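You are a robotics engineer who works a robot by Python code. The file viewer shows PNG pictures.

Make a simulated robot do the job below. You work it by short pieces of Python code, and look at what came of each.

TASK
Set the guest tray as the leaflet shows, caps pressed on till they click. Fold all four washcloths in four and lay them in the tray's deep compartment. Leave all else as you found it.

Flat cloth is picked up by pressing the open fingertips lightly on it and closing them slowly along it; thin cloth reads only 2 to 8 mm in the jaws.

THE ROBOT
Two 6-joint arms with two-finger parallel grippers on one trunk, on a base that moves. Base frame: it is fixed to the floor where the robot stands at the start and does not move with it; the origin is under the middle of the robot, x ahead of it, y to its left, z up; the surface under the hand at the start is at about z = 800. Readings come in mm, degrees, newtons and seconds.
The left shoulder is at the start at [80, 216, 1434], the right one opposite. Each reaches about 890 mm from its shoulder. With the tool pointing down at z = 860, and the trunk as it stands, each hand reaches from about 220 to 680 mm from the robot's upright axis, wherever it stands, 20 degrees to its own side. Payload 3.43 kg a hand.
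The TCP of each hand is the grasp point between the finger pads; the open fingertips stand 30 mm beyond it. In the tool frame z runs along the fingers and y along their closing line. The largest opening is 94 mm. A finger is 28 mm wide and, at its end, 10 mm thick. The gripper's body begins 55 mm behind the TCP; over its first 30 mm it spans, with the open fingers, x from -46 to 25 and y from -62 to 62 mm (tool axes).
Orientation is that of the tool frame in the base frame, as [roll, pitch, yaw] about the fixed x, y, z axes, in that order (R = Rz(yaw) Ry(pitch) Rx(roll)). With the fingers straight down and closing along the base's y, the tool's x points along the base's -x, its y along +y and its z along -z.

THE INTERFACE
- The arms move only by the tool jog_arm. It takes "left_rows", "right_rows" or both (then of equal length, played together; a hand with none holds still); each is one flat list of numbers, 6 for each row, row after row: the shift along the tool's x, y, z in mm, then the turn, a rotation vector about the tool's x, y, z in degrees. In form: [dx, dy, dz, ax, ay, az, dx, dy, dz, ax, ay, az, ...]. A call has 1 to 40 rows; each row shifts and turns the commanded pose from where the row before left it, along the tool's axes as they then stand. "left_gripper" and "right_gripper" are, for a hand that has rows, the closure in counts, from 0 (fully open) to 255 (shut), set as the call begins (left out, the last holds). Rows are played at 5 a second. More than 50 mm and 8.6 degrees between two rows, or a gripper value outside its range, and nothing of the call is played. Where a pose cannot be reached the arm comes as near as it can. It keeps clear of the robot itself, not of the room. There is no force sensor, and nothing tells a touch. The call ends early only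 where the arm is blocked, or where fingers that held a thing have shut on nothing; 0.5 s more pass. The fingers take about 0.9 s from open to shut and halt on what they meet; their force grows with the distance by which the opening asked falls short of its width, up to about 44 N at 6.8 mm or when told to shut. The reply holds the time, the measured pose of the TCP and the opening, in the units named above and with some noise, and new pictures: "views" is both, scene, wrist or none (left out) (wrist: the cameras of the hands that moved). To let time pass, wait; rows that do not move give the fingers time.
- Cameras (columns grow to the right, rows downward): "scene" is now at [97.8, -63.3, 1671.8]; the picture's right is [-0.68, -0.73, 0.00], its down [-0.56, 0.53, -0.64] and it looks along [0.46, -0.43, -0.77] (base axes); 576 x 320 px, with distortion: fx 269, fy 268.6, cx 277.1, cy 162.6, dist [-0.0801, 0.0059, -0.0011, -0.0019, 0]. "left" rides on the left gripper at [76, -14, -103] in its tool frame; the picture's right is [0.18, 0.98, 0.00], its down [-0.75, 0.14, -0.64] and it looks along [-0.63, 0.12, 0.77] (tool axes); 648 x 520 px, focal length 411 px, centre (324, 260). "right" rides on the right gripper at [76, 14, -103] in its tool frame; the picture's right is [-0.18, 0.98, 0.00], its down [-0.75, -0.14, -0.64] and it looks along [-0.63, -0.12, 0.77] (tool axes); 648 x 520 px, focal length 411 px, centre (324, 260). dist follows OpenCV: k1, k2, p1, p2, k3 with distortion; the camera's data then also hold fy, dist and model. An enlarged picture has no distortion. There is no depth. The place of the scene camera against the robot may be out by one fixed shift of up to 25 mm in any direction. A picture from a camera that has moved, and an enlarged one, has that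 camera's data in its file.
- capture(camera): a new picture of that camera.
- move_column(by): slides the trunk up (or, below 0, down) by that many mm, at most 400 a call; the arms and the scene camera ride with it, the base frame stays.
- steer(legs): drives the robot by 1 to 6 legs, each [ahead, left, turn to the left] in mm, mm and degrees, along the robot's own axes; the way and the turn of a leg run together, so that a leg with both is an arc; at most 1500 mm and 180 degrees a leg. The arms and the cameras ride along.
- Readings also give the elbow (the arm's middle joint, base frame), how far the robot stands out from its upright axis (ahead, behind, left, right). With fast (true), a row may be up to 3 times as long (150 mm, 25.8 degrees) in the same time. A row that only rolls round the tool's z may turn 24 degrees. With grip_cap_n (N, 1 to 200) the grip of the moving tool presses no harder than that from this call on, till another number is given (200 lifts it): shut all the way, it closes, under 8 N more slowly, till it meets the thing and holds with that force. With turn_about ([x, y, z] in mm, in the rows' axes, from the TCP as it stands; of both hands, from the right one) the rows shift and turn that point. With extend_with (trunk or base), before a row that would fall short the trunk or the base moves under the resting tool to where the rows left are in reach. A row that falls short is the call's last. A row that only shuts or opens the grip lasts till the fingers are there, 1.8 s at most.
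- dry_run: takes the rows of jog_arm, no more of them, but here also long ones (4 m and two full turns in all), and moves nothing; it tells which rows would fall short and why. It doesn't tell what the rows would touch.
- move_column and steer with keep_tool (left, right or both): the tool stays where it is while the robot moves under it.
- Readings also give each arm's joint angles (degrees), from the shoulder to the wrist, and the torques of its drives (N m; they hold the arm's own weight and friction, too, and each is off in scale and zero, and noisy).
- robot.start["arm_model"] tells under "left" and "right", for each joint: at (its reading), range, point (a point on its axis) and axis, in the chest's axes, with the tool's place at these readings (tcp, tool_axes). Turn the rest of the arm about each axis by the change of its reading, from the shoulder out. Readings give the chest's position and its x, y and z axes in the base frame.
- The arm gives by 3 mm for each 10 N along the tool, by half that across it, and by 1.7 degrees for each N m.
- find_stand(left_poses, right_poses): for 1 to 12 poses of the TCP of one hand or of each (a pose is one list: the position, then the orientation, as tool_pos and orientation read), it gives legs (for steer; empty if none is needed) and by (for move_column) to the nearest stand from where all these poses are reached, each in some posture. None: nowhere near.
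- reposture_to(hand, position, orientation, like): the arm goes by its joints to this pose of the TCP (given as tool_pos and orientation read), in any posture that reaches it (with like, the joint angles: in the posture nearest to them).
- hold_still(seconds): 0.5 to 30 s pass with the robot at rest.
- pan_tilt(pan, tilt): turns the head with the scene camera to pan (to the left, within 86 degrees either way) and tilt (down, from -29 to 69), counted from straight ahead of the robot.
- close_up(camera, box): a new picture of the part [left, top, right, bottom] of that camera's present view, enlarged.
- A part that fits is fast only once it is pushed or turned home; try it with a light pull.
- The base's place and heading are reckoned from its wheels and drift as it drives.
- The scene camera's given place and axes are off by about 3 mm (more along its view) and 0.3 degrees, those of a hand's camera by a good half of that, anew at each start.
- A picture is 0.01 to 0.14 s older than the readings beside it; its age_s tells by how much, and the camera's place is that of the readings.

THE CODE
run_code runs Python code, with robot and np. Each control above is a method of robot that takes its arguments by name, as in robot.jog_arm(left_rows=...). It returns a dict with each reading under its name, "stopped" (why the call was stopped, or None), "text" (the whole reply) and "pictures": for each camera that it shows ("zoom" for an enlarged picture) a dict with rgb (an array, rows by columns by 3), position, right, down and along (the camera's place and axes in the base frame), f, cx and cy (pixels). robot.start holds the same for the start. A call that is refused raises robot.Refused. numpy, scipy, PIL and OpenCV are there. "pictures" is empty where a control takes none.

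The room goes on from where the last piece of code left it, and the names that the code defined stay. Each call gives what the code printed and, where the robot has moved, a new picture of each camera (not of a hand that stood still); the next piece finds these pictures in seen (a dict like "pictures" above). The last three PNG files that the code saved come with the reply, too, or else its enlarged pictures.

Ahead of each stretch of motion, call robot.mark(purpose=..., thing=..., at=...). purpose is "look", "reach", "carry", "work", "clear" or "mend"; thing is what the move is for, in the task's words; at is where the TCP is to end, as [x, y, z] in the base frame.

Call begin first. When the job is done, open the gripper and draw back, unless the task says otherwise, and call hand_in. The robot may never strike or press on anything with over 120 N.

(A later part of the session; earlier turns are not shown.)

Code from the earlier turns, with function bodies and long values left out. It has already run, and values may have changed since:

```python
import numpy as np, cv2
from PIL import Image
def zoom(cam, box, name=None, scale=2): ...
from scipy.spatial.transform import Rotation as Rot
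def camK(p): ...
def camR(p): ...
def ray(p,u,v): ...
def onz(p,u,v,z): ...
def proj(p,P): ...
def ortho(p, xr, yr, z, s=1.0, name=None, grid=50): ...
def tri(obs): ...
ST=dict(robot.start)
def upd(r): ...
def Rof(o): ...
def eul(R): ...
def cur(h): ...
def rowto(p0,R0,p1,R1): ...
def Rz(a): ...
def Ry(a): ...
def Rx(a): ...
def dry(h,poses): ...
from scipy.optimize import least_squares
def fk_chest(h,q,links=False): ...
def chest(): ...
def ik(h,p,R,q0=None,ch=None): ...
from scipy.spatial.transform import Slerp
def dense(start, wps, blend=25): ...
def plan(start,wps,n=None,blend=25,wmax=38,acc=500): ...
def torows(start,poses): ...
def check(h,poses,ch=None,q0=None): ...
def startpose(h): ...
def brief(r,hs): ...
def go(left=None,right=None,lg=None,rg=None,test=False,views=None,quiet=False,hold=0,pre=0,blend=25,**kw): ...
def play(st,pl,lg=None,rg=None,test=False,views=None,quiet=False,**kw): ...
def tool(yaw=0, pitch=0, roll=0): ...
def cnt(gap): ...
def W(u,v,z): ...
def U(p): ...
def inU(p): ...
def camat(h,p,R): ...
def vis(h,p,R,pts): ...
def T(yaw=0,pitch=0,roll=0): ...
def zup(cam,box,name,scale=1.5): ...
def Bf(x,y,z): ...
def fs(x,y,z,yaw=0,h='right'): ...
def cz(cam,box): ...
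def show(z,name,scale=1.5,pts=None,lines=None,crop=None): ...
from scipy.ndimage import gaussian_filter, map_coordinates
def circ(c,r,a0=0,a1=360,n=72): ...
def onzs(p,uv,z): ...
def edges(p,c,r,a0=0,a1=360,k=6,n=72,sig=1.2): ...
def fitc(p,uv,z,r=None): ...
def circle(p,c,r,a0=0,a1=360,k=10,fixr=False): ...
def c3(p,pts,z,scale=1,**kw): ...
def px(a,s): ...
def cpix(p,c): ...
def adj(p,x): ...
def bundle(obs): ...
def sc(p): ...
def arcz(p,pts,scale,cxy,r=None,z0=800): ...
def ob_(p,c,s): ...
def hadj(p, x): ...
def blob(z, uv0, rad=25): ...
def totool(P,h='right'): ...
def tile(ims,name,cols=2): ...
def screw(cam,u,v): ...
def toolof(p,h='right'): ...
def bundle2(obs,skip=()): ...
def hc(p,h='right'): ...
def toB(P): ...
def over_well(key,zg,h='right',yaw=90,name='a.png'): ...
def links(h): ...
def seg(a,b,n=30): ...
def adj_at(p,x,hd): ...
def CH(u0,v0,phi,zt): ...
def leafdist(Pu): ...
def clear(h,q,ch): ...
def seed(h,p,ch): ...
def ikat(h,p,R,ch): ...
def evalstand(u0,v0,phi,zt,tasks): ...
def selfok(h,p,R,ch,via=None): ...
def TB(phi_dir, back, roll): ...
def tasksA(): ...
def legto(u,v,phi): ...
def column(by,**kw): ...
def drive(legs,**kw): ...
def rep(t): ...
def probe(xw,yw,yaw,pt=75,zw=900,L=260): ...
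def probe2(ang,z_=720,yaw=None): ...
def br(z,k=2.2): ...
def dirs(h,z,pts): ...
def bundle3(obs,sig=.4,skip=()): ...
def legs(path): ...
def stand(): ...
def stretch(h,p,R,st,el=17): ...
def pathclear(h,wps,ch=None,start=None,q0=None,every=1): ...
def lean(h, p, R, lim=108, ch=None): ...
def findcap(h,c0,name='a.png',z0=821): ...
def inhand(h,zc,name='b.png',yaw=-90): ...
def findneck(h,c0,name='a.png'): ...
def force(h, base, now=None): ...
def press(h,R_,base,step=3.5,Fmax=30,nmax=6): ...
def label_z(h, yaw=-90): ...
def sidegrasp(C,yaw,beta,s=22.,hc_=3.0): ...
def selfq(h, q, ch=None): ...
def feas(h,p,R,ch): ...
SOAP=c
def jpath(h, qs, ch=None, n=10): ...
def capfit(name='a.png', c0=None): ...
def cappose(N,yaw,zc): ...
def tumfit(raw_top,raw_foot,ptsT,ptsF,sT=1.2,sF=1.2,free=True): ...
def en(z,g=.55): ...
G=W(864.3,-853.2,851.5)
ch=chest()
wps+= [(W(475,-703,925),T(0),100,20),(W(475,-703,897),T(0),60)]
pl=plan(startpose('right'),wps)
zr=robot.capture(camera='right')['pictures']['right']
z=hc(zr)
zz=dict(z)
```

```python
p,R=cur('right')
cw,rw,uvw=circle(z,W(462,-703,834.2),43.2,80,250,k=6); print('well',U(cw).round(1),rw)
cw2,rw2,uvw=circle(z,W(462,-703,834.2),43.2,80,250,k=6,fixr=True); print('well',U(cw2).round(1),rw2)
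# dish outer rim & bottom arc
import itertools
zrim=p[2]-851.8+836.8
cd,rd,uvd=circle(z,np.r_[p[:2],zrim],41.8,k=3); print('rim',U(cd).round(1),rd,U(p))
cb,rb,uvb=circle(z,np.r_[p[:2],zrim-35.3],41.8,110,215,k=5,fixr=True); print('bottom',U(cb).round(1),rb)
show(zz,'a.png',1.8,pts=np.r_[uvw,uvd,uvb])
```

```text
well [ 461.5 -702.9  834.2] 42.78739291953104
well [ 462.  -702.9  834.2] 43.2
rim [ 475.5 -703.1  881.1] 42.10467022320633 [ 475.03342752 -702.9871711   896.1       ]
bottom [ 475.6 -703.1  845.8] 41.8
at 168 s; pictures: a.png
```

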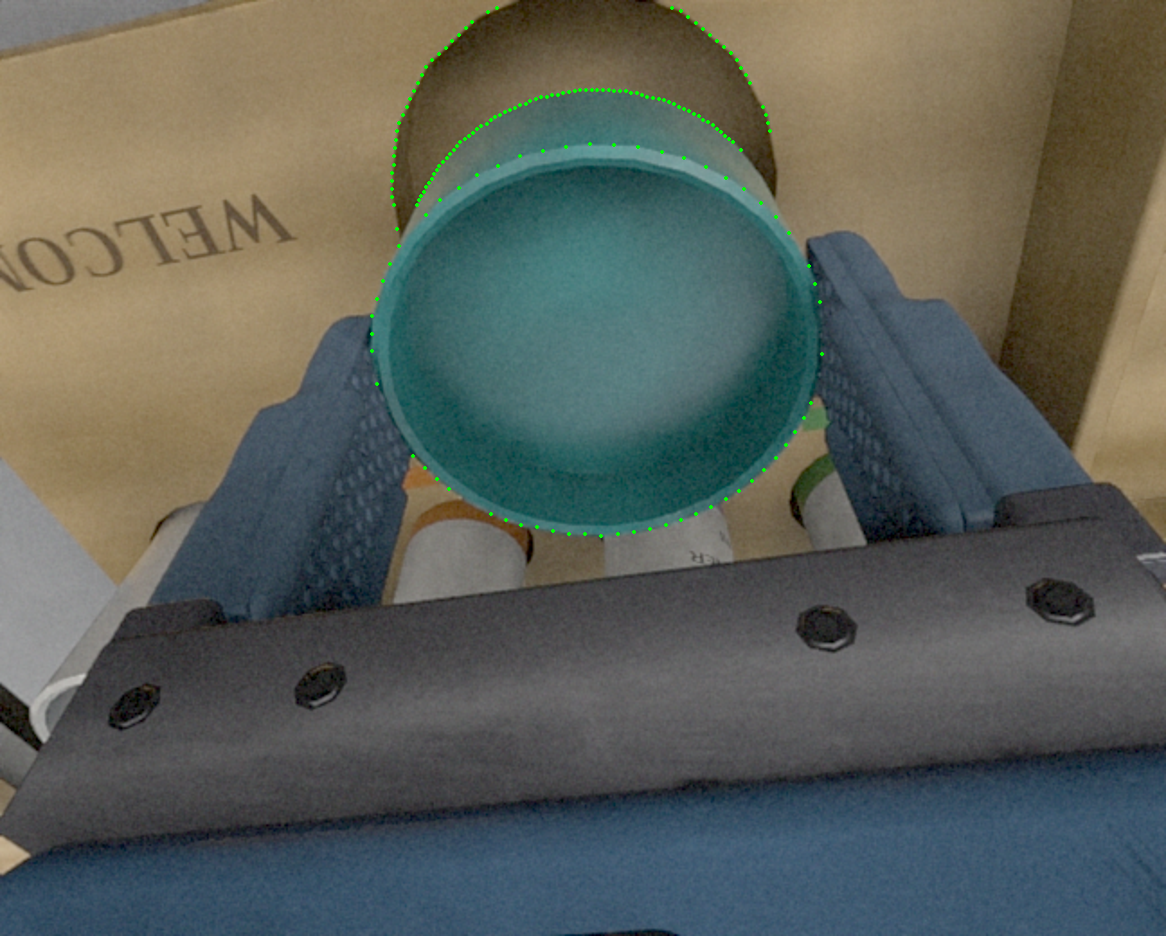

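```python
tq0=list(ST['right_joint torques'])
P=W(461.3,-702.8,0)
go(right=[(P+[0,0,890],T(0),40,3),(P+[0,0,863.5],T(0),30)])
print(force('right',tq0))
z=hc(robot.capture(camera='right')['pictures']['right']); zz=dict(z); zz['rgb']=en(z)
show(zz,'a.png',1.8,lines=[circ(W(462,-703,834.2),43.4,0,360,60)])
```

```text
t=169.7 stopped=None
 right: [241.4, -806.2, 862.9] [179.9, -0.1, 163.6] gap 81.3 q [-49.3, -24.7, 0.0, 121.5, 0.1, -96.7, 56.2]
   tq [0.34, 1.04, -0.2, 6.77, 0.01, 0.06, 0.09] err [ 0.1 -0.9 -0.6] [0.1 0.1 0.2]
 right joints allow a turn about the tool's z of: [110.0, -220.0]
 chest [43.5, -709.7, 1411.9]
[0.3 0.2 0.9]
at 170 s; pictures: scene, right, a.png
```

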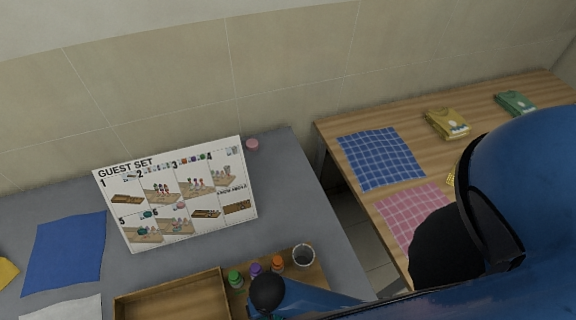

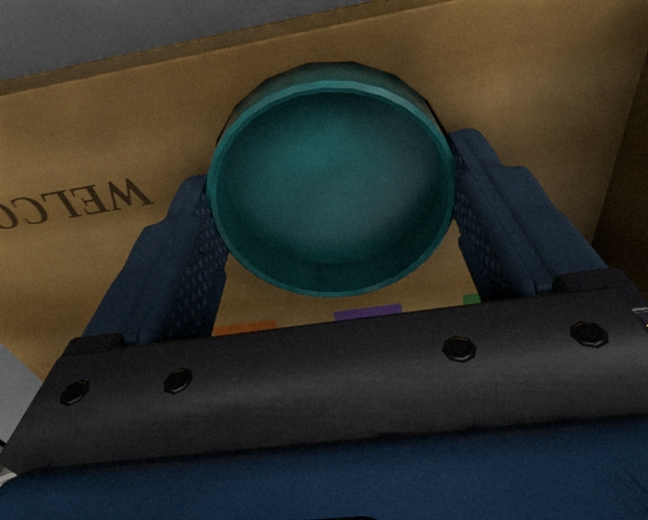

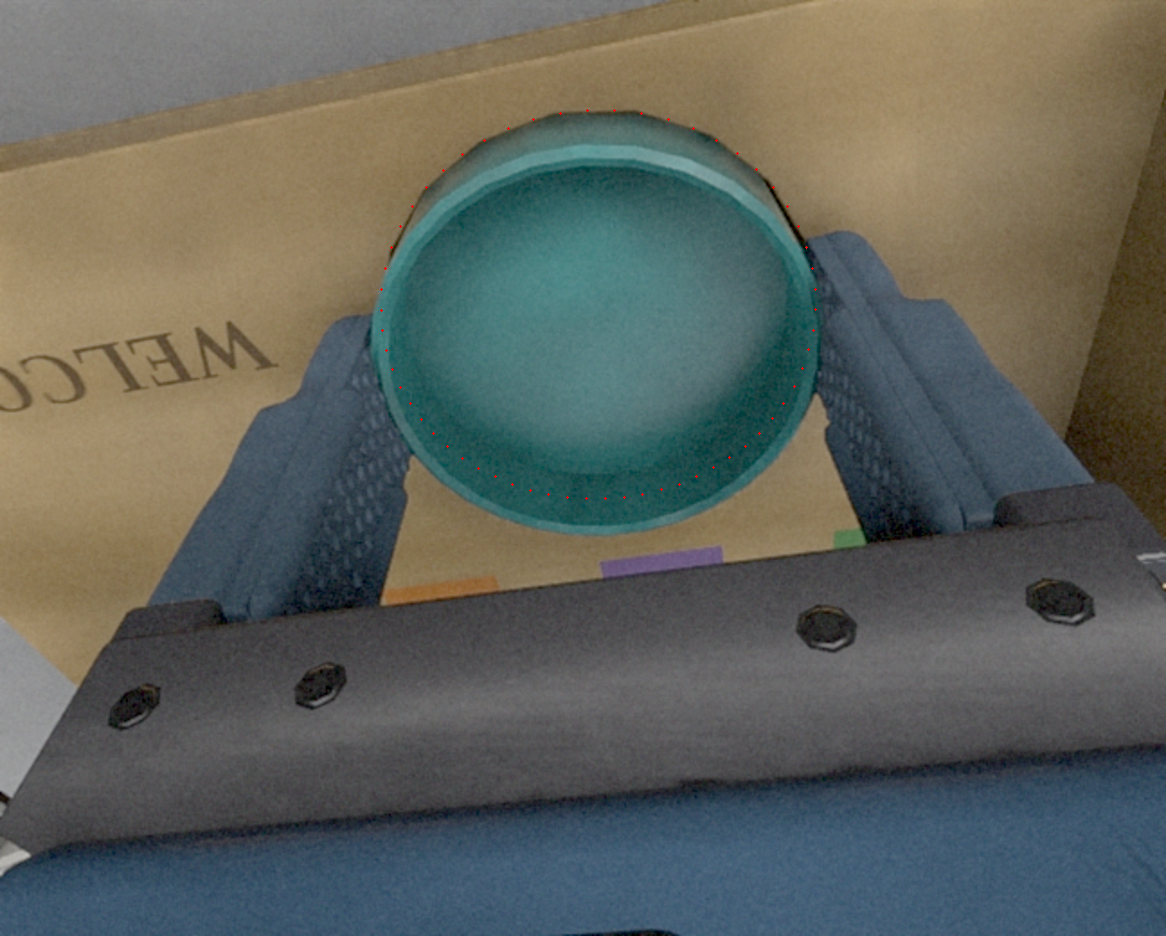

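```python
st=stand(); print(st, U(SOAP))
for yaw in (5,15,25):
    for pit in (28,32,35,40):
        print(yaw,pit,stretch('right',W(1069,-817,844),T(yaw,pit),st[:3],20))
s=robot.capture(camera='scene')['pictures']['scene']
zs=cz('scene',[228,128,276,160]); Image.fromarray(zs['rgb']).save('a.png')
for zt in (1350,1400,1450):
  for pit in (30,35):
    print(zt,pit,[(yaw,feas('right',W(462,-703,880),T(yaw,pit),CH(*st[:3],zt))) for yaw in (30,45,60,75,90)])
```

```text
(np.float64(245.12933522818412), np.float64(-667.9060031251317), 6.900000000000002) [1072.01780464 -816.46451247  803.        ]
5 28 (1299.6, array([  3.,  57.,   0.,  20.,   0., -49.,  -1.]), {'fore': 40, 'elb': 189, 'wr': 65, 'hand': 95, 'wall': 43})
5 32 (1319.0, array([  3.,  54.,   0.,  20.,   1., -42.,  -1.]), {'fore': 40, 'elb': 198, 'wr': 61, 'hand': 96, 'wall': 42})
5 35 (1330.7, array([  3.,  53.,   0.,  20.,   1., -38.,  -1.]), {'fore': 40, 'elb': 204, 'wr': 58, 'hand': 98, 'wall': 41})
5 40 (1345.3, array([  3.,  50.,   0.,  20.,   1., -30.,  -1.]), {'fore': 41, 'elb': 211, 'wr': 54, 'hand': 101, 'wall': 40})
15 28 (1295.2, array([  4.,  57.,   0.,  20.,   7., -50., -16.]), {'fore': 54, 'elb': 190, 'wr': 79, 'hand': 109, 'wall': 36})
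15 32 (1314.5, array([  4.,  55.,   0.,  20.,  10., -44., -18.]), {'fore': 57, 'elb': 199, 'wr': 76, 'hand': 111, 'wall': 34})
15 35 (1326.0, array([  5.,  53.,   0.,  20.,  11., -39., -19.]), {'fore': 58, 'elb': 205, 'wr': 75, 'hand': 112, 'wall': 33})
15 40 (1340.5, array([  5.,  51.,   0.,  20.,  16., -32., -23.]), {'fore': 61, 'elb': 213, 'wr': 74, 'hand': 116, 'wall': 32})
25 28 (1282.9, array([  6.,  58.,   0.,  20.,  14., -53., -29.]), {'fore': 68, 'elb': 188, 'wr': 94, 'hand': 126, 'wall': 29})
25 32 (1301.9, array([  6.,  56.,   0.,  20.,  17., -48., -32.]), {'fore': 72, 'elb': 197, 'wr': 94, 'hand': 125, 'wall': 28})
25 35 (1313.1, array([  6.,  54.,   0.,  20.,  20., -44., -35.]), {'fore': 75, 'elb': 203, 'wr': 94, 'hand': 124, 'wall': 27})
25 40 (1327.1, array([  7.,  52.,   0.,  20.,  26., -38., -41.]), {'fore': 81, 'elb': 211, 'wr': 96, 'hand': 124, 'wall': 26})
1350 30 [(30, None), (45, None), (60, None), (75, [-33, -41, 0, 139, 18, -73, -37]), (90, [-24, -37, 0, 137, 26, -84, -58])]
1350 35 [(30, None), (45, None), (60, None), (75, [-28, -43, 0, 138, 24, -68, -44]), (90, [-18, -38, 0, 136, 32, -82, -65])]
1400 30 [(30, None), (45, None), (60, None), (75, [-33, -40, 0, 129, 19, -65, -40]), (90, [-24, -37, 0, 128, 26, -76, -62])]
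1400 35 [(30, None), (45, None), (60, None), (75, [-28, -42, 0, 128, 25, -61, -48]), (90, [-18, -38, 0, 127, 33, -75, -70])]
1450 30 [(30, None), (45, None), (60, None), (75, [-33, -39, 0, 120, 20, -57, -43]), (90, [-24, -35, 0, 118, 27, -69, -66])]
1450 35 [(30, None), (45, None), (60, None), (75, [-28, -40, 0, 118, 28, -54, -52]), (90, [-18, -36, 0, 117, 34, -68, -75])]
at 170 s; pictures: scene, a.png
```

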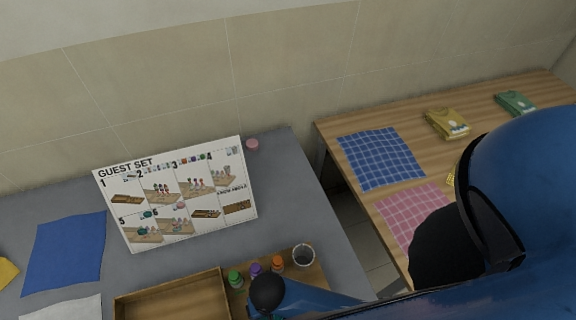

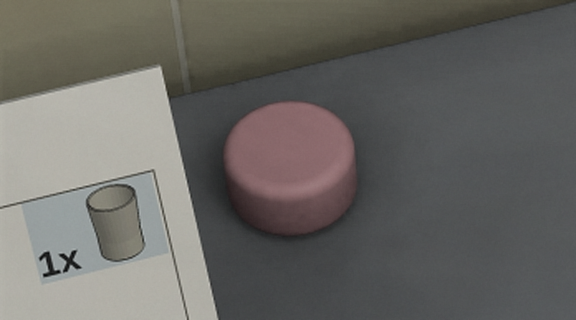

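```python
robot.mark(purpose='clear',thing='soap dish',at=[float(x) for x in W(461.3,-702.8,905)])
go(right=[],rg=0,quiet=True)
Q,a=lean('right',W(465,-703,965),T(0),110)
wps=[(W(461.3,-702.8,910),T(0),100,15),(W(466,-704,972),Q,160,30),(W(640,-790,1000),T(3,16),220,40),(W(850,-850,1010),T(10,28),220,40),(W(1030,-826,995),T(12,30),180)]
print(pathclear('right',wps)); go(right=wps,test=True)
print(clear('right',ikat('right',W(1030,-826,995-107),T(12,30),CH(*st,1305))[0],CH(*st,1305)))
pl=plan(startpose('right'),wps)
for p,R in pl:
    b=U(p+R@[0,0,27]); 
    if b[0]<640: print(b.round(),end=' ')
```

```text
({'fore': 99, 'elb': 256, 'wr': 49, 'hand': 31, 'wall': 76, 'err': -0.0}, array([  5.,  40.,   0.,  59.,   5., -70., -10.]))
right: err 0.0 qmin [ -50.  -25.    0.   59.   -5. -111.  -10.] qmax [  6.  40.   0. 141.   5. -70.  57.] elbow min z [  76. -935. 1048.]
20 rows; every row is in reach
{'fore': 57, 'elb': 207, 'wr': 54, 'hand': 74, 'wall': 76}
[ 461. -703.  849.] [ 461. -703.  869.] [ 462. -703.  890.] [ 465. -702.  921.] [ 484. -710.  946.] [ 523. -729.  954.] [ 563. -748.  960.] [ 603. -768.  967.]
at 170 s; pictures: scene, right
```

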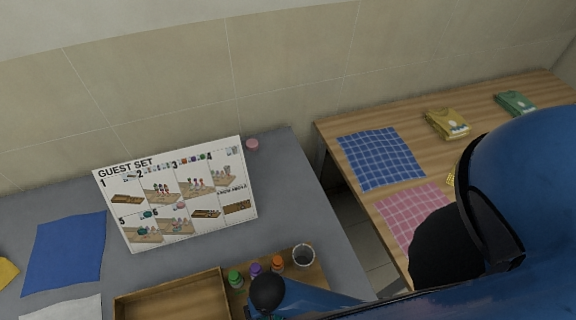

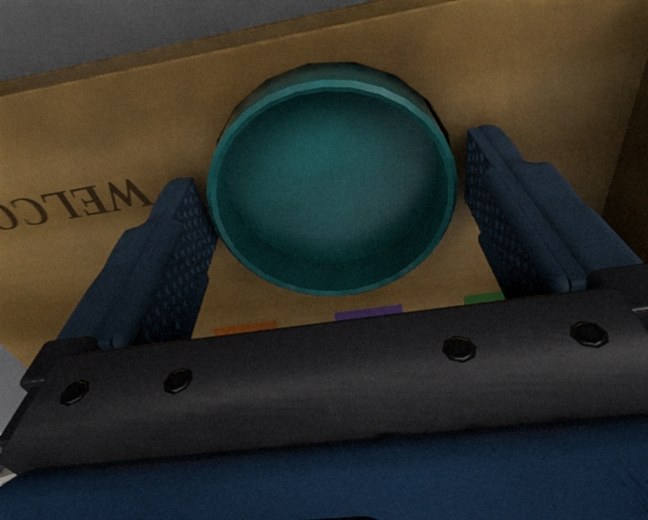

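```python
zd=hc(robot.capture(camera='right')['pictures']['right'])
cd,rd,uvd=circle(zd,W(461.8,-703,847.6),42,k=3); print('rim',U(cd).round(1),rd); DISH=cd.copy()
robot.mark(purpose='reach',thing='soap',at=[float(x) for x in W(1069,-817,844)])
go(right=wps)
zs1=hc(robot.capture(camera='right')['pictures']['right'])
column(-107)
zs2=hc(robot.capture(camera='right')['pictures']['right'])
Image.fromarray(np.hstack([en(zs1),en(zs2)])).save('a.png')
```

```text
rim [ 461.5 -703.3  847.6] 41.75091329403358
t=174.8 stopped=None
 right: [751.6, -1085.5, 995.1] [-179.7, 29.9, 175.4] gap 94.1 q [4.5, 40.0, 0.0, 59.3, 4.7, -69.8, -9.8]
   tq [-0.32, 28.76, -0.16, 7.2, 0.03, 0.83, 0.14] err [0.5 0.3 0.1] [-0.3  0.1 -0.1]
 right joints allow a turn about the tool's z of: [180.0, -160.0]
 chest [43.4, -709.6, 1411.9]
column None chest z 1305.6 [-637.0, 203.0]
at 177 s; pictures: scene, right, left, a.png
```

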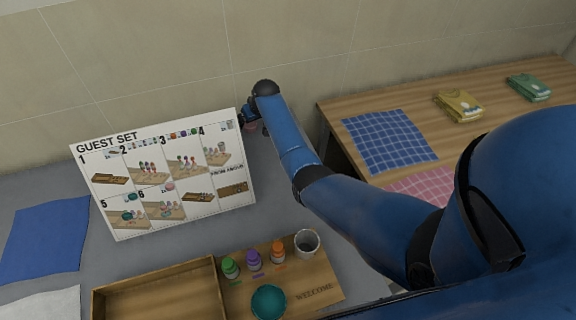

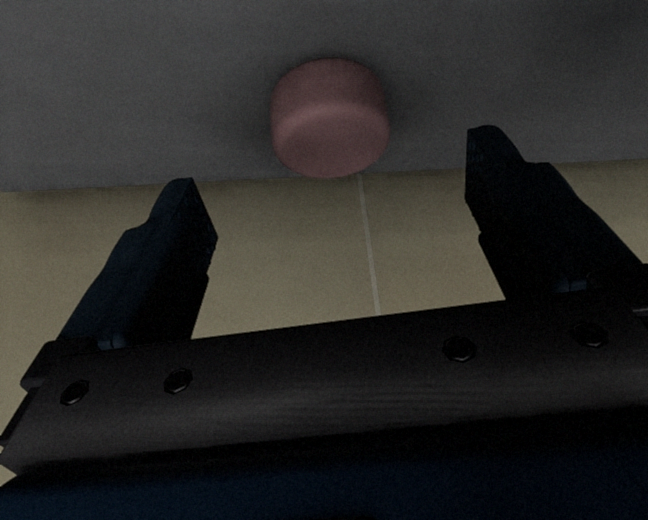

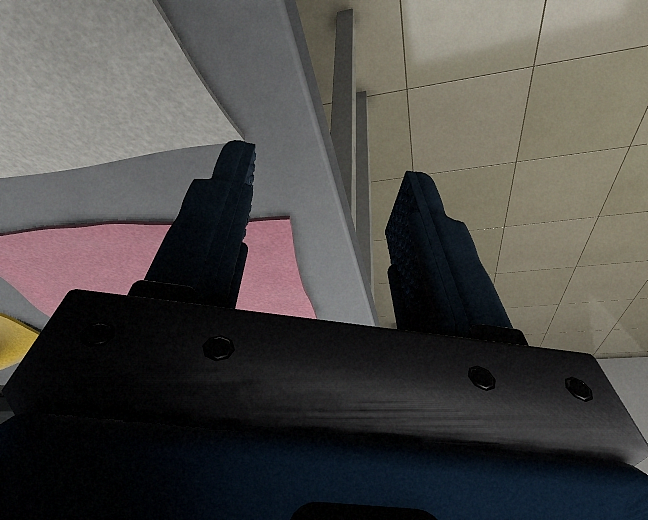

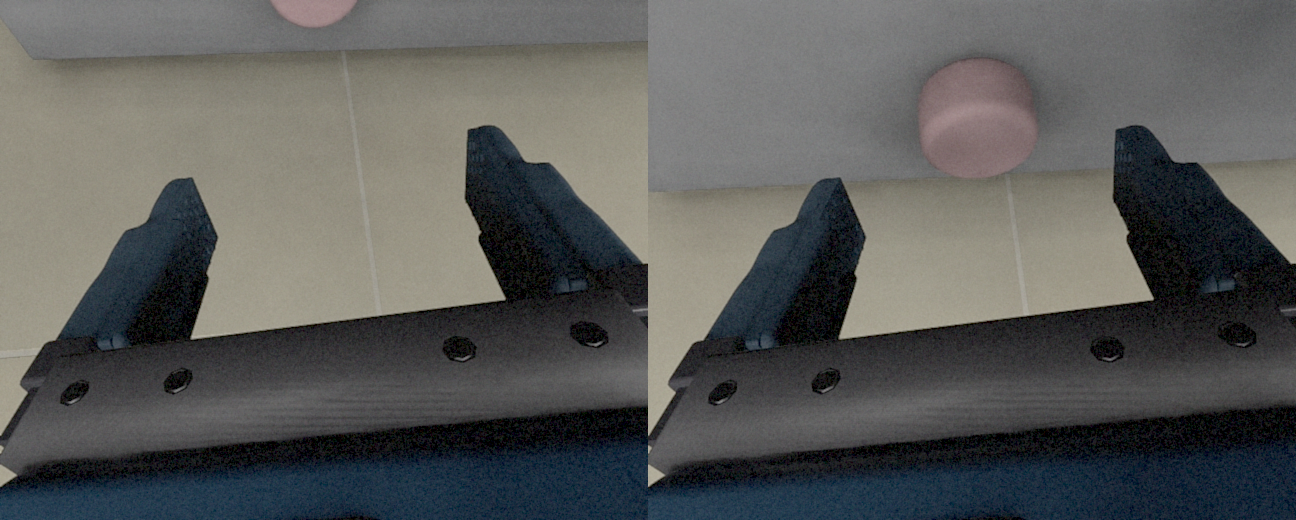

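```python
zl0=hc(seen['left'],'left')
zq=hc(cz('right',[250,40,410,195]))
im=gaussian_filter(zq['rgb'].astype(float),(2,2,0)); red=(im[...,0]-im[...,1])/(im.sum(2)+1)
m=(red>0.05).astype(np.uint8); cs,_=cv2.findContours(m,cv2.RETR_EXTERNAL,cv2.CHAIN_APPROX_NONE); cn=max(cs,key=len)[:,0,:].astype(float)[::4]
def sil(x,e=3):
    c=W(x[0],x[1],0); pts=[]
    for a in np.linspace(0,90,5):
        for z0,sg in ((801.5+e,-1),(x[3]-e,1)):
            pts.append(circ(c+[0,0,z0+sg*e*np.sin(np.radians(a))],x[2]-e+e*np.cos(np.radians(a)),0,360,90))
    return cv2.convexHull(proj(zq,np.concatenate(pts)).astype(np.float32))
f=lambda x:np.array([cv2.pointPolygonTest(H_,(float(a),float(b)),True) for H_ in [sil(x)] for a,b in cn])
s_=least_squares(f,[1072,-816,27,828],diff_step=1e-4,loss='soft_l1',x_scale=1); print(s_.x,np.abs(s_.fun).mean())
zz=dict(zq); zz['rgb']=en(zq); show(zz,'a.png',1.3,pts=sil(s_.x)[:,0,:])
Image.fromarray(en(hc(cz('right',[200,60,460,300])))).save('b.png')
```

```text
[1071.0820936  -816.27434925   27.03678246  828.91252024] 0.8979714106474874
at 177 s; pictures: a.png, b.png
```

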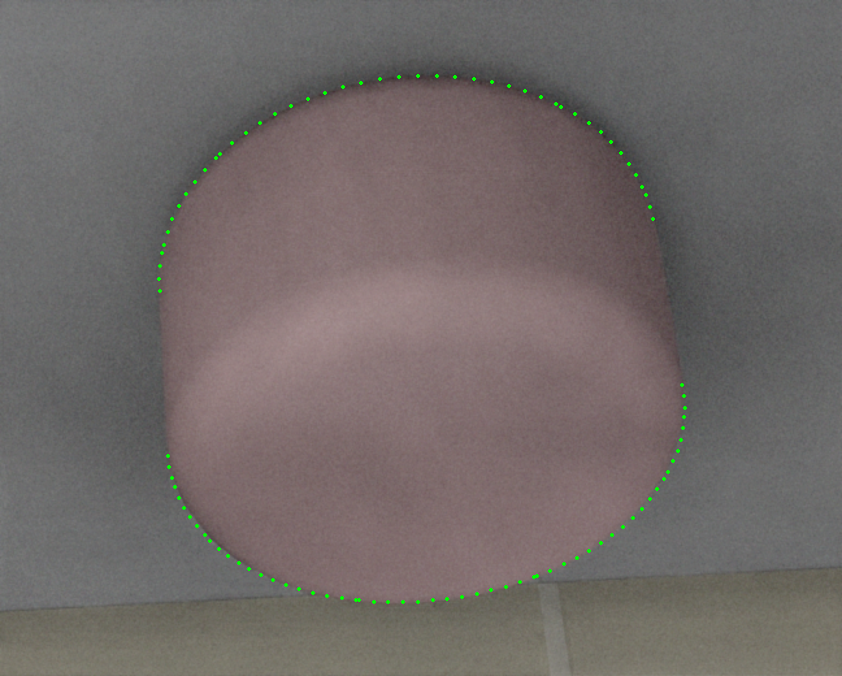

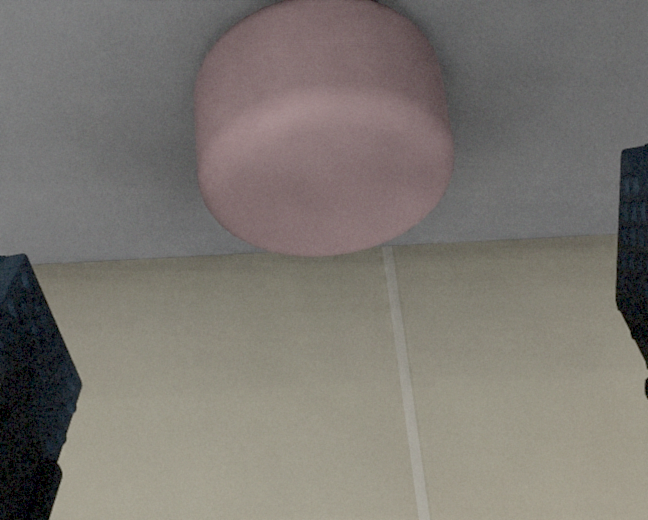

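```python
SOAP=W(1071.1,-816.3,801.5); d=W(np.cos(np.radians(12)),np.sin(np.radians(12)),0)
G=SOAP-3.0*d+[0,0,43.5]; print(U(G), ikat('right',G,T(12,30),chest()))
go(right=[(G-8*d+[0,0,16],T(12,30),80,10),(G,T(12,30),40)],rg=cnt(72))
zz=hc(robot.capture(camera='right')['pictures']['right'])
go(right=[],rg=255,grip_cap_n=18)
z2=hc(robot.capture(camera='right')['pictures']['right'])
Image.fromarray(np.hstack([en(zz),en(z2)])).save('a.png')
```

```text
[1068.1655572  -816.92373507  845.        ] (array([  3.93697704,  54.2273683 ,   0.        ,  23.88497919,
         5.93271025, -48.57176227, -11.63977754]), 4.237198437399975e-13)
t=178.7 stopped=None
 right: [791.5, -1087.9, 844.5] [179.7, 30.0, 175.5] gap 71.0 q [4.0, 54.9, 0.0, 22.5, 6.4, -48.0, -12.1]
   tq [0.03, 32.31, -0.32, 7.01, 0.04, 0.64, 0.13] err [ 1.2  0.1 -0.5] [ 0.3 -0.   0.2]
 right joints allow a turn about the tool's z of: [180.0, -160.0]
 chest [43.8, -709.8, 1305.6]
t=180.2 stopped=None
 right: [790.9, -1087.5, 844.6] [180.0, 30.3, 175.6] gap 51.2 q [3.9, 54.0, 0.0, 24.3, 6.1, -48.4, -11.9]
   tq [-0.21, 32.37, -0.24, 6.53, 0.0, 0.76, 0.12] err [ 0.6  0.5 -0.4] [-0.  -0.3  0.2]
 right joints allow a turn about the tool's z of: [180.0, -160.0]
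 chest [43.3, -709.7, 1305.6]
at 180 s; pictures: scene, right, a.png
```

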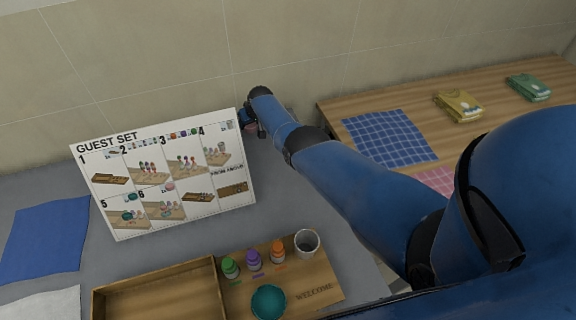

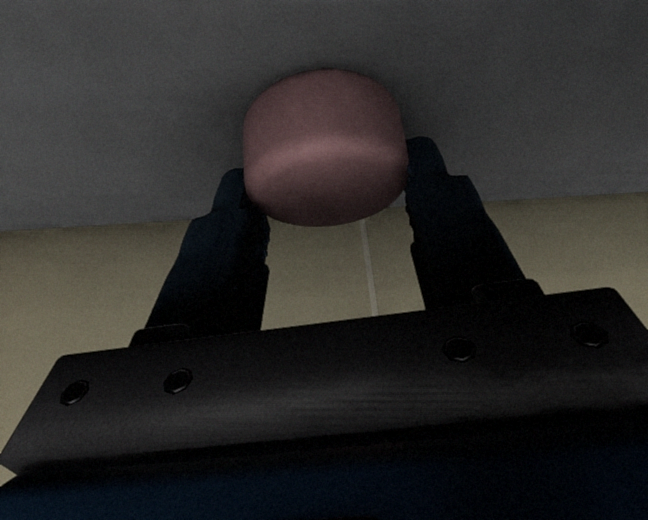

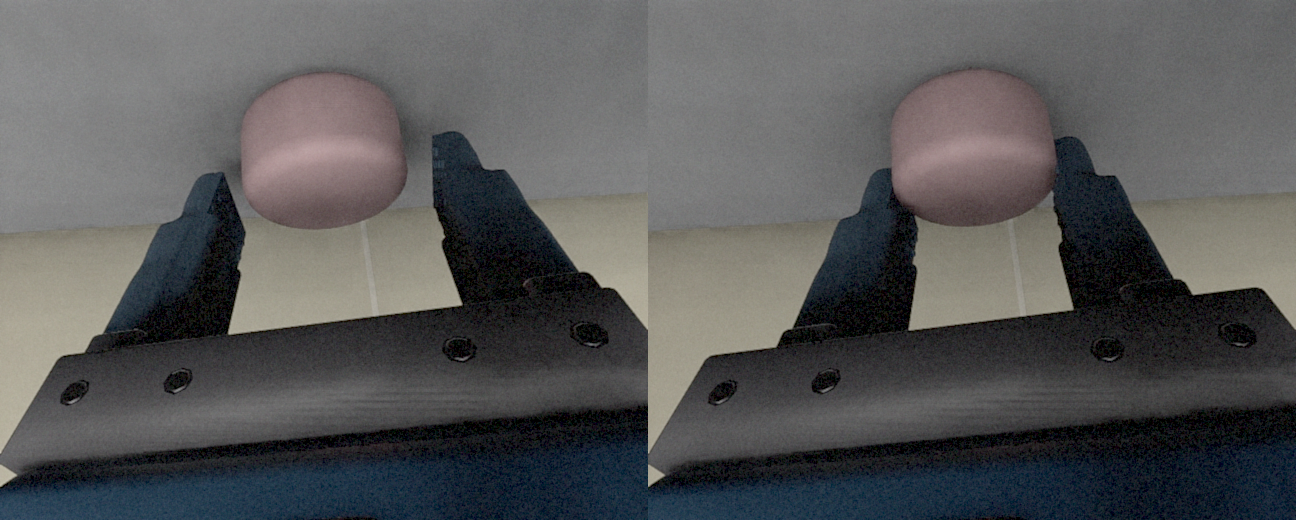

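```python
zsg=z2
d2=W(np.cos(np.radians(82)),np.sin(np.radians(82)),0)
PL=DISH*[1,1,0]-3.5*d2+[0,0,879]
robot.mark(purpose='carry',thing='soap',at=[float(x) for x in PL])
go(right=[(G+[0,0,14]-2*d,T(12,30),50,6),(W(1030,-826,885),T(12,30),120)],quiet=True)
print(ST['right_finger_gap'])
column(110)
z3=hc(robot.capture(camera='right')['pictures']['right'])
Image.fromarray(np.hstack([en(zsg),en(z3)])).save('a.png')
wps=[(W(850,-850,1000),T(18,30),220,40),(W(640,-800,992),T(48,30),200,40),(W(470,-715,985),T(82,30),160,30),(PL+[0,0,45],T(82,30),110,10),(PL+[0,0,22],T(82,30),60)]
print(pathclear('right',wps)); go(right=wps,test=True)
pl=plan(startpose('right'),wps)
for p,R in pl:
    b=U(p-[0,0,44]); cam=U(p+R@[98,14,-100])
    if b[0]<700: print(b.round(),cam.round())
```

```text
51.2
column None chest z 1414.9 [-747.0, 93.0]
({'fore': 100, 'elb': 262, 'wr': 52, 'hand': 27, 'wall': 88, 'err': -0.0}, array([-26., -40.,   0., 130.,  23., -71., -52.]))
right: err 0.0 qmin [-26. -40.   0.  64.   5. -96. -53.] qmax [  9.  37.   0. 144.  25. -71. -11.] elbow min z [ 100. -940. 1051.]
22 rows; every row is in reach
[ 670. -807.  949.] [ 563. -890. 1031.]
[ 636. -796.  948.] [ 537. -889. 1029.]
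[ 608. -784.  947.] [ 518. -885. 1028.]
[ 580. -770.  946.] [ 500. -880. 1027.]
[ 552. -756.  944.] [ 484. -873. 1026.]
[ 524. -742.  943.] [ 467. -865. 1025.]
[ 497. -728.  942.] [ 452. -856. 1024.]
[ 475. -717.  934.] [ 443. -849. 1015.]
[ 466. -712.  915.] [ 434. -843.  997.]
[ 463. -709.  895.] [ 431. -840.  976.]
[ 461. -707.  878.] [ 429. -839.  959.]
[ 461. -707.  866.] [ 428. -838.  948.]
[ 461. -707.  857.] [ 428. -838.  939.]
at 183 s; pictures: scene, right, left, a.png
```

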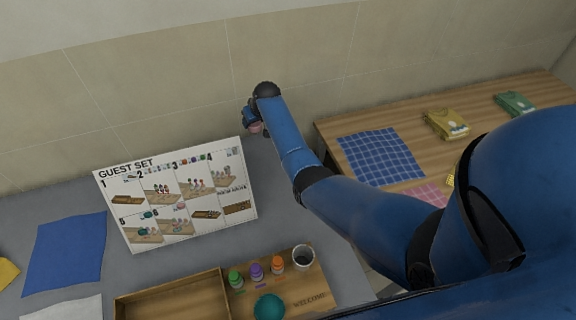

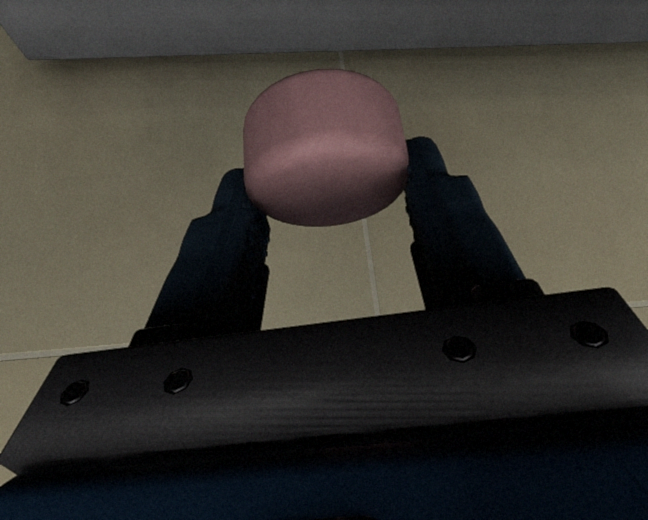

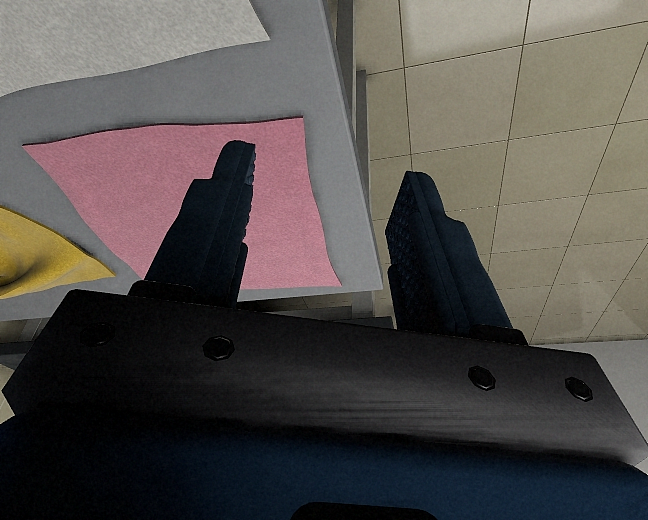

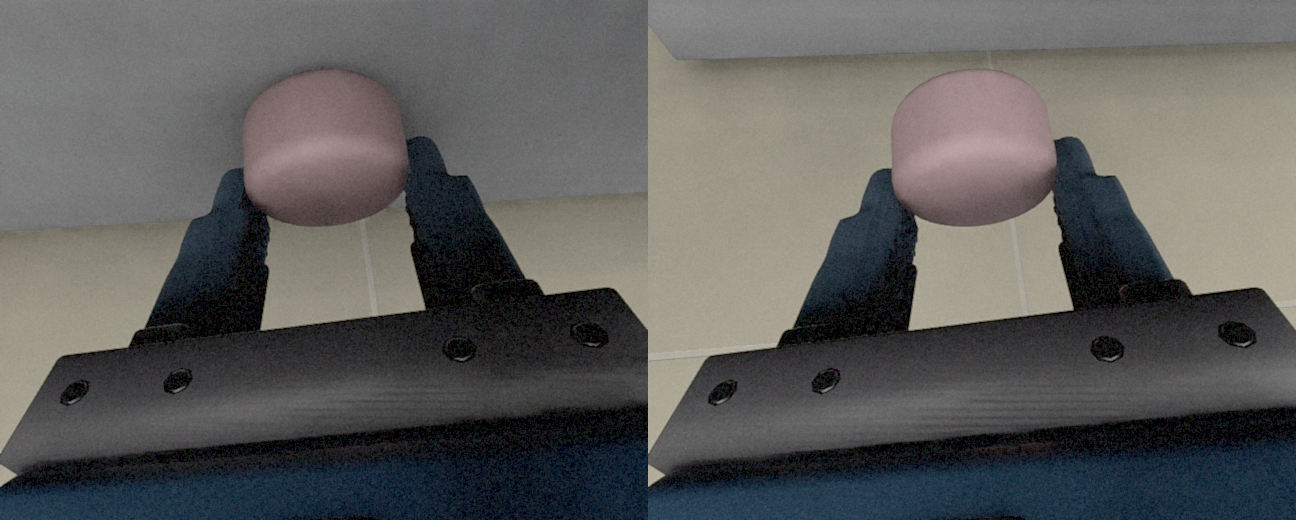

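```python
zl1=hc(seen['left'],'left')
wps[-1]=(PL+[0,0,1],T(82,30),55)
go(right=wps)
z=hc(robot.capture(camera='right')['pictures']['right']); zz=dict(z); zz['rgb']=en(z)
show(zz,'a.png',1.8,lines=[circ(DISH,42,0,360,60),circ(DISH-[0,0,19],39,0,360,60)])
```

```text
t=188.7 stopped=None
 right: [239.4, -809.5, 879.2] [-180.0, 30.1, -114.6] gap 51.2 q [-26.0, -39.1, 0.0, 126.1, 24.1, -68.0, -54.3]
   tq [-0.09, -3.33, -0.17, 7.01, 0.3, 0.57, 0.14] err [-0.5 -0.4 -0.8] [ 0.1 -0.   0. ]
 right joints allow a turn about the tool's z of: [60.0, -110.0]
 chest [43.4, -709.7, 1414.9]
at 189 s; pictures: scene, right, a.png
```

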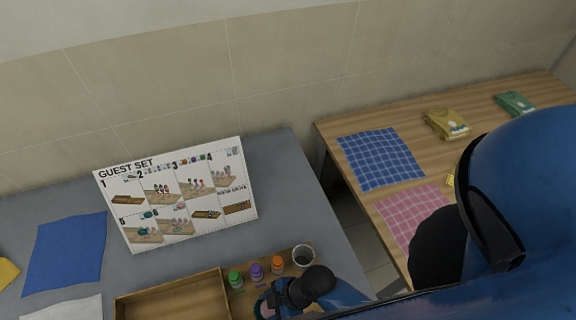

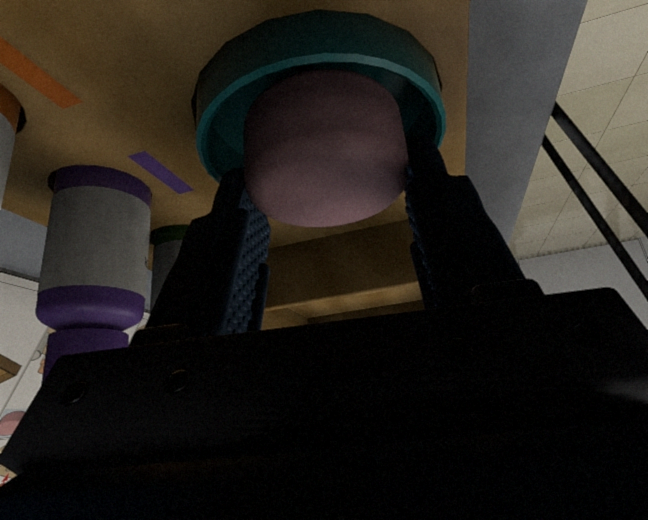

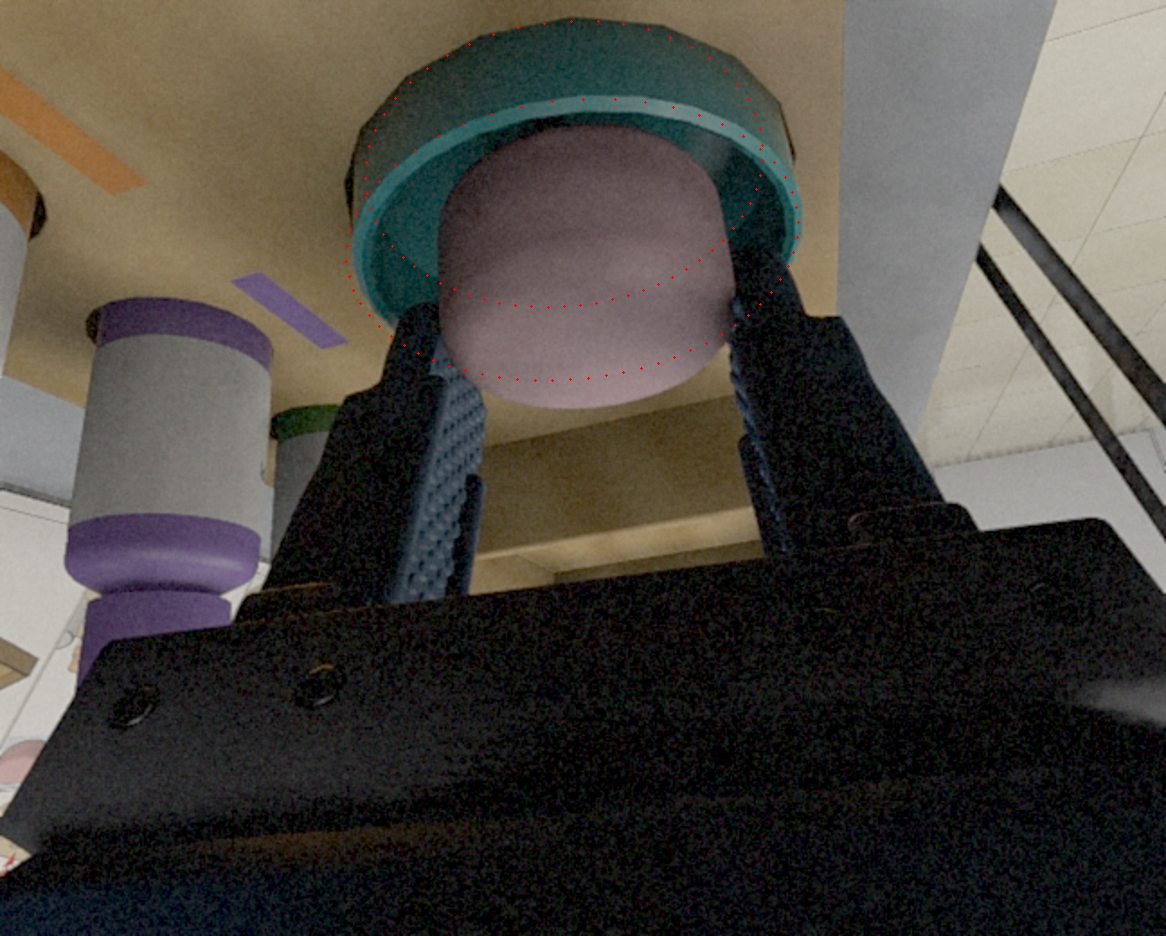

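```python
go(right=[(PL+[0,0,-2],T(82,30),20)],quiet=True)
robot.mark(purpose='clear',thing='soap',at=[float(x) for x in PL+[0,0,100]])
go(right=[],rg=cnt(58))
z=hc(robot.capture(camera='right')['pictures']['right']); zz=dict(z); zz['rgb']=en(z)
show(zz,'a.png',1.5)
```

```text
t=190.0 stopped=None
 right: [239.7, -809.2, 876.4] [179.9, 30.1, -114.6] gap 56.6 q [-26.1, -39.0, 0.0, 125.5, 24.1, -67.6, -54.4]
   tq [0.55, -3.57, -0.3, 6.97, 0.41, 0.34, 0.1] err [-0.2 -0.1 -0.6] [0.1 0.  0.1]
 right joints allow a turn about the tool's z of: [60.0, -110.0]
 chest [43.5, -709.7, 1414.9]
at 190 s; pictures: scene, right, a.png
```

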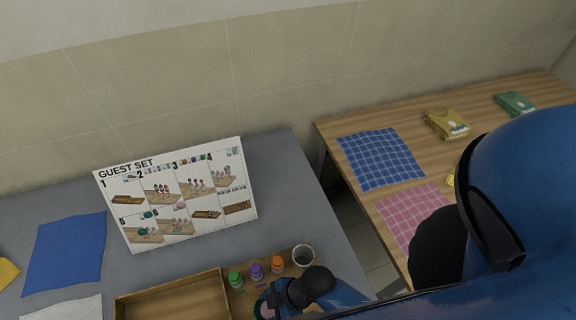

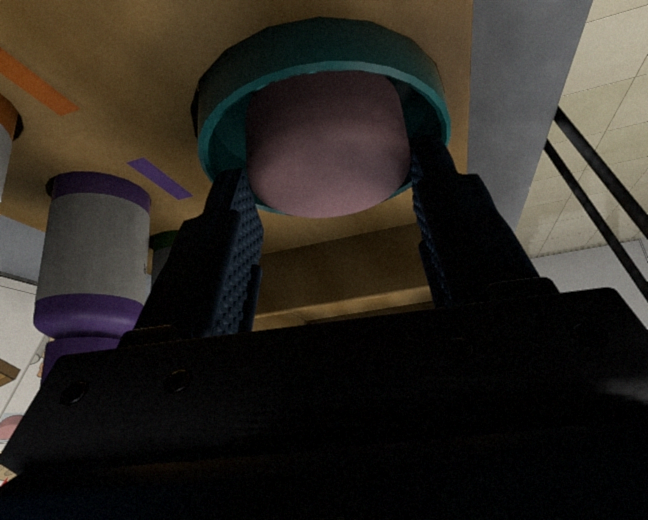

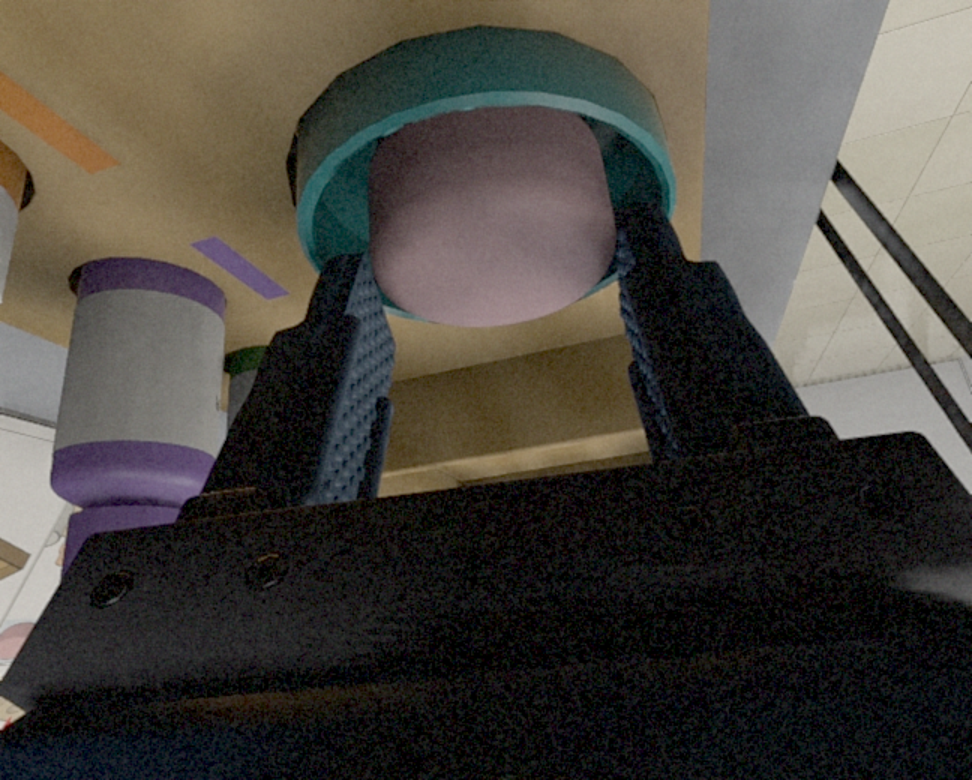

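```python
def tryst(s,zt=1415):
    ch=CH(*s,zt); out=[]
    P=[('right',(415,-220,828),90),('left',(415,0,828),-90),('right',(530,-220,950),90),('left',(530,0,950),-90),('right',(650,-220,835),90),('left',(650,0,835),-90),
       ('right',(590,0,828),0),('right',(507,-560,850),0),('right',(507,-440,990),0),
       ('right',(405,80,828),90),('left',(405,300,828),-90),('right',(530,80,950),90),('left',(530,300,950),-90),('right',(650,80,835),90),('left',(650,300,835),-90)]
    for h,p,y in P:
        f=feas(h,W(*p),T(y),ch); out.append((h[0],p,f))
    print(s)
    for o in out: print('  ',o)
tryst((130,-70,0)); tryst((110,-20,0))
```

```text
(130, -70, 0)
   ('r', (415, -220, 828), [-18, -22, 0, 113, 0, -91, -72])
   ('l', (415, 0, 828), [-35, -16, 0, 109, 0, -92, -55])
   ('r', (530, -220, 950), None)
   ('l', (530, 0, 950), [-24, 2, 0, 113, 0, -115, -66])
   ('r', (650, -220, 835), [-8, 15, 0, 76, 0, -91, -82])
   ('l', (650, 0, 835), [-18, 18, 0, 71, 0, -89, -72])
   ('r', (590, 0, 828), [-37, 20, 0, 66, 0, -87, 37])
   ('r', (507, -560, 850), [43, 8, 0, 88, 0, -96, -43])
   ('r', (507, -440, 990), None)
   ('r', (405, 80, 828), None)
   ('l', (405, 300, 828), None)
   ('r', (530, 80, 950), [-49, 22, 0, 85, 0, -108, -41])
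   ('l', (530, 300, 950), [26, 2, 0, 113, 0, -115, -116])
   ('r', (650, 80, 835), [-40, 51, 0, 12, 0, -63, -50])
   ('l', (650, 300, 835), [19, 18, 0, 70, 0, -89, -109])
(110, -20, 0)
   ('r', (415, -220, 828), [-4, -21, 0, 112, 0, -91, -86])
   ('l', (415, 0, 828), [-41, -9, 0, 102, 0, -93, -49])
   ('r', (530, -220, 950), None)
   ('l', (530, 0, 950), [-30, 8, 0, 106, 0, -114, -60])
   ('r', (650, -220, 835), [-2, 17, 0, 72, 0, -89, -88])
   ('l', (650, 0, 835), [-23, 25, 0, 60, 0, -85, -67])
   ('r', (590, 0, 828), [-30, 18, 0, 69, 0, -88, 30])
   ('r', (507, -560, 850), [46, 16, 0, 77, 0, -93, -46])
   ('r', (507, -440, 990), None)
   ('r', (405, 80, 828), [-56, 4, 0, 88, 0, -92, -34])
   ('l', (405, 300, 828), [26, -18, 0, 110, 0, -92, -116])
   ('r', (530, 80, 950), [-43, 19, 0, 91, 0, -109, -47])
   ('l', (530, 300, 950), [17, 2, 0, 113, 0, -115, -107])
   ('r', (650, 80, 835), [-34, 40, 0, 34, 0, -74, -56])
   ('l', (650, 300, 835), [13, 19, 0, 69, 0, -88, -103])
at 190 s; pictures: scene
```

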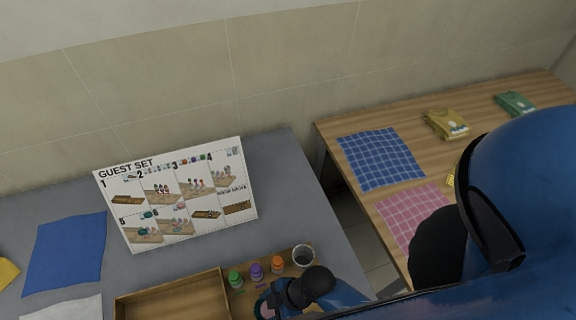

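```python
phi=stand()[2]
RR=lean('right',Bf(340,-330,985),T(90+phi),110)[0]; RL=lean('left',Bf(340,300,985),T(-90+phi),110)[0]
wr=[(PL+[0,0,30],T(82,30),70,12),(W(462,-735,985),T(84,26),170,35),(Bf(340,-330,985),RR,170)]
wl=[(Bf(300,470,995),Slerp([0,1],Rot.from_matrix([cur('left')[1],RL]))(.5).as_matrix(),200,80),(Bf(340,300,985),RL,200)]
print(U(Bf(340,-330,985)),U(Bf(340,300,985)))
go(right=wr,left=wl,test=True); print(pathclear('left',wl),pathclear('right',wr))
for p,R in plan(startpose('right'),wr): print(U(p+R@[0,0,27]).round(),U(p+R@[98,14,-100]).round())
```

```text
[ 622.3119883  -954.66940076  985.        ] [ 546.62577983 -329.23227534  985.        ]
left: err 0.0 qmin [  18.  -15.    0.  114.   -0. -110. -108.] qmax [  78.    9.    0.  136.    5. -108.  -19.] elbow min z [ 157. -511. 1051.]
right: err 0.0 qmin [ -26.  -40.    0.  127.    0. -112. -114.] qmax [ 24. -14.   0. 146.  24. -69. -52.] elbow min z [  45. -908. 1054.]
22 rows; every row is in reach
({'fore': 359, 'elb': 449, 'wr': 281, 'hand': 210, 'wall': 538, 'err': -0.0}, array([  18.,  -15.,    0.,  136.,   -0., -110., -108.])) ({'fore': 348, 'elb': 464, 'wr': 283, 'hand': 223, 'wall': 464, 'err': -0.0}, array([  24.,  -14.,    0.,  135.,    0., -109., -114.]))
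[ 463. -693.  864.] [ 428. -838.  925.]
[ 463. -694.  878.] [ 428. -839.  939.]
[ 463. -697.  893.] [ 429. -841.  955.]
[ 463. -707.  921.] [ 431. -851.  987.]
[ 467. -723.  949.] [ 437. -865. 1020.]
[ 483. -751.  960.] [ 455. -888. 1039.]
[ 503. -779.  959.] [ 476. -912. 1047.]
[ 523. -808.  959.] [ 496. -935. 1054.]
[ 543. -836.  959.] [ 517. -957. 1062.]
[ 563. -865.  958.] [ 537. -979. 1068.]
[ 583. -893.  958.] [  557. -1001.  1075.]
[ 603. -921.  958.] [  576. -1022.  1081.]
[ 621. -946.  959.] [  593. -1040.  1086.]
[ 628. -956.  959.] [  600. -1047.  1088.]
at 190 s; pictures: scene
```

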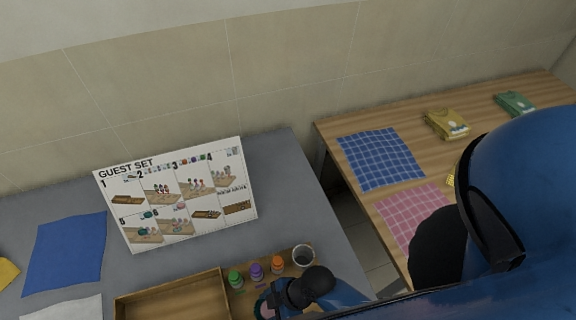

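```python
go(right=wr,left=wl,lg=cnt(45))
zs=cz('scene',[200,225,360,320]); Image.fromarray(zs['rgb']).resize((1152,int(1152*zs['rgb'].shape[0]/zs['rgb'].shape[1])),Image.LANCZOS).save('a.png')
zs=cz('scene',[90,130,270,260]); Image.fromarray(zs['rgb']).resize((1152,int(1152*zs['rgb'].shape[0]/zs['rgb'].shape[1])),Image.LANCZOS).save('b.png')
```

```text
t=194.9 stopped=None
 left: [430.7, -471.6, 985.4] [169.5, -3.4, 80.7] gap 45.4 q [17.7, -14.6, 0.0, 135.6, 0.0, -109.9, -107.7]
   tq [-0.74, 5.61, 0.32, 4.95, 0.1, 0.12, -0.11] err [0.9 0.1 0.4] [ 0.1 -0.   0.1]
 right: [324.0, -1092.7, 984.6] [-168.9, -4.9, -100.0] gap 56.6 q [23.9, -13.8, 0.0, 134.6, 0.0, -108.7, -113.9]
   tq [0.81, 7.46, -0.17, 6.76, -0.04, 0.34, 0.09] err [ 0.4 -0.  -0.4] [-0.1 -0.1  0.2]
 left joints allow a turn about the tool's z of: [60.0, -280.0]
 right joints allow a turn about the tool's z of: [280.0, -50.0]
 chest [43.6, -709.9, 1414.9]
at 195 s; pictures: scene, right, left, a.png, b.png
```

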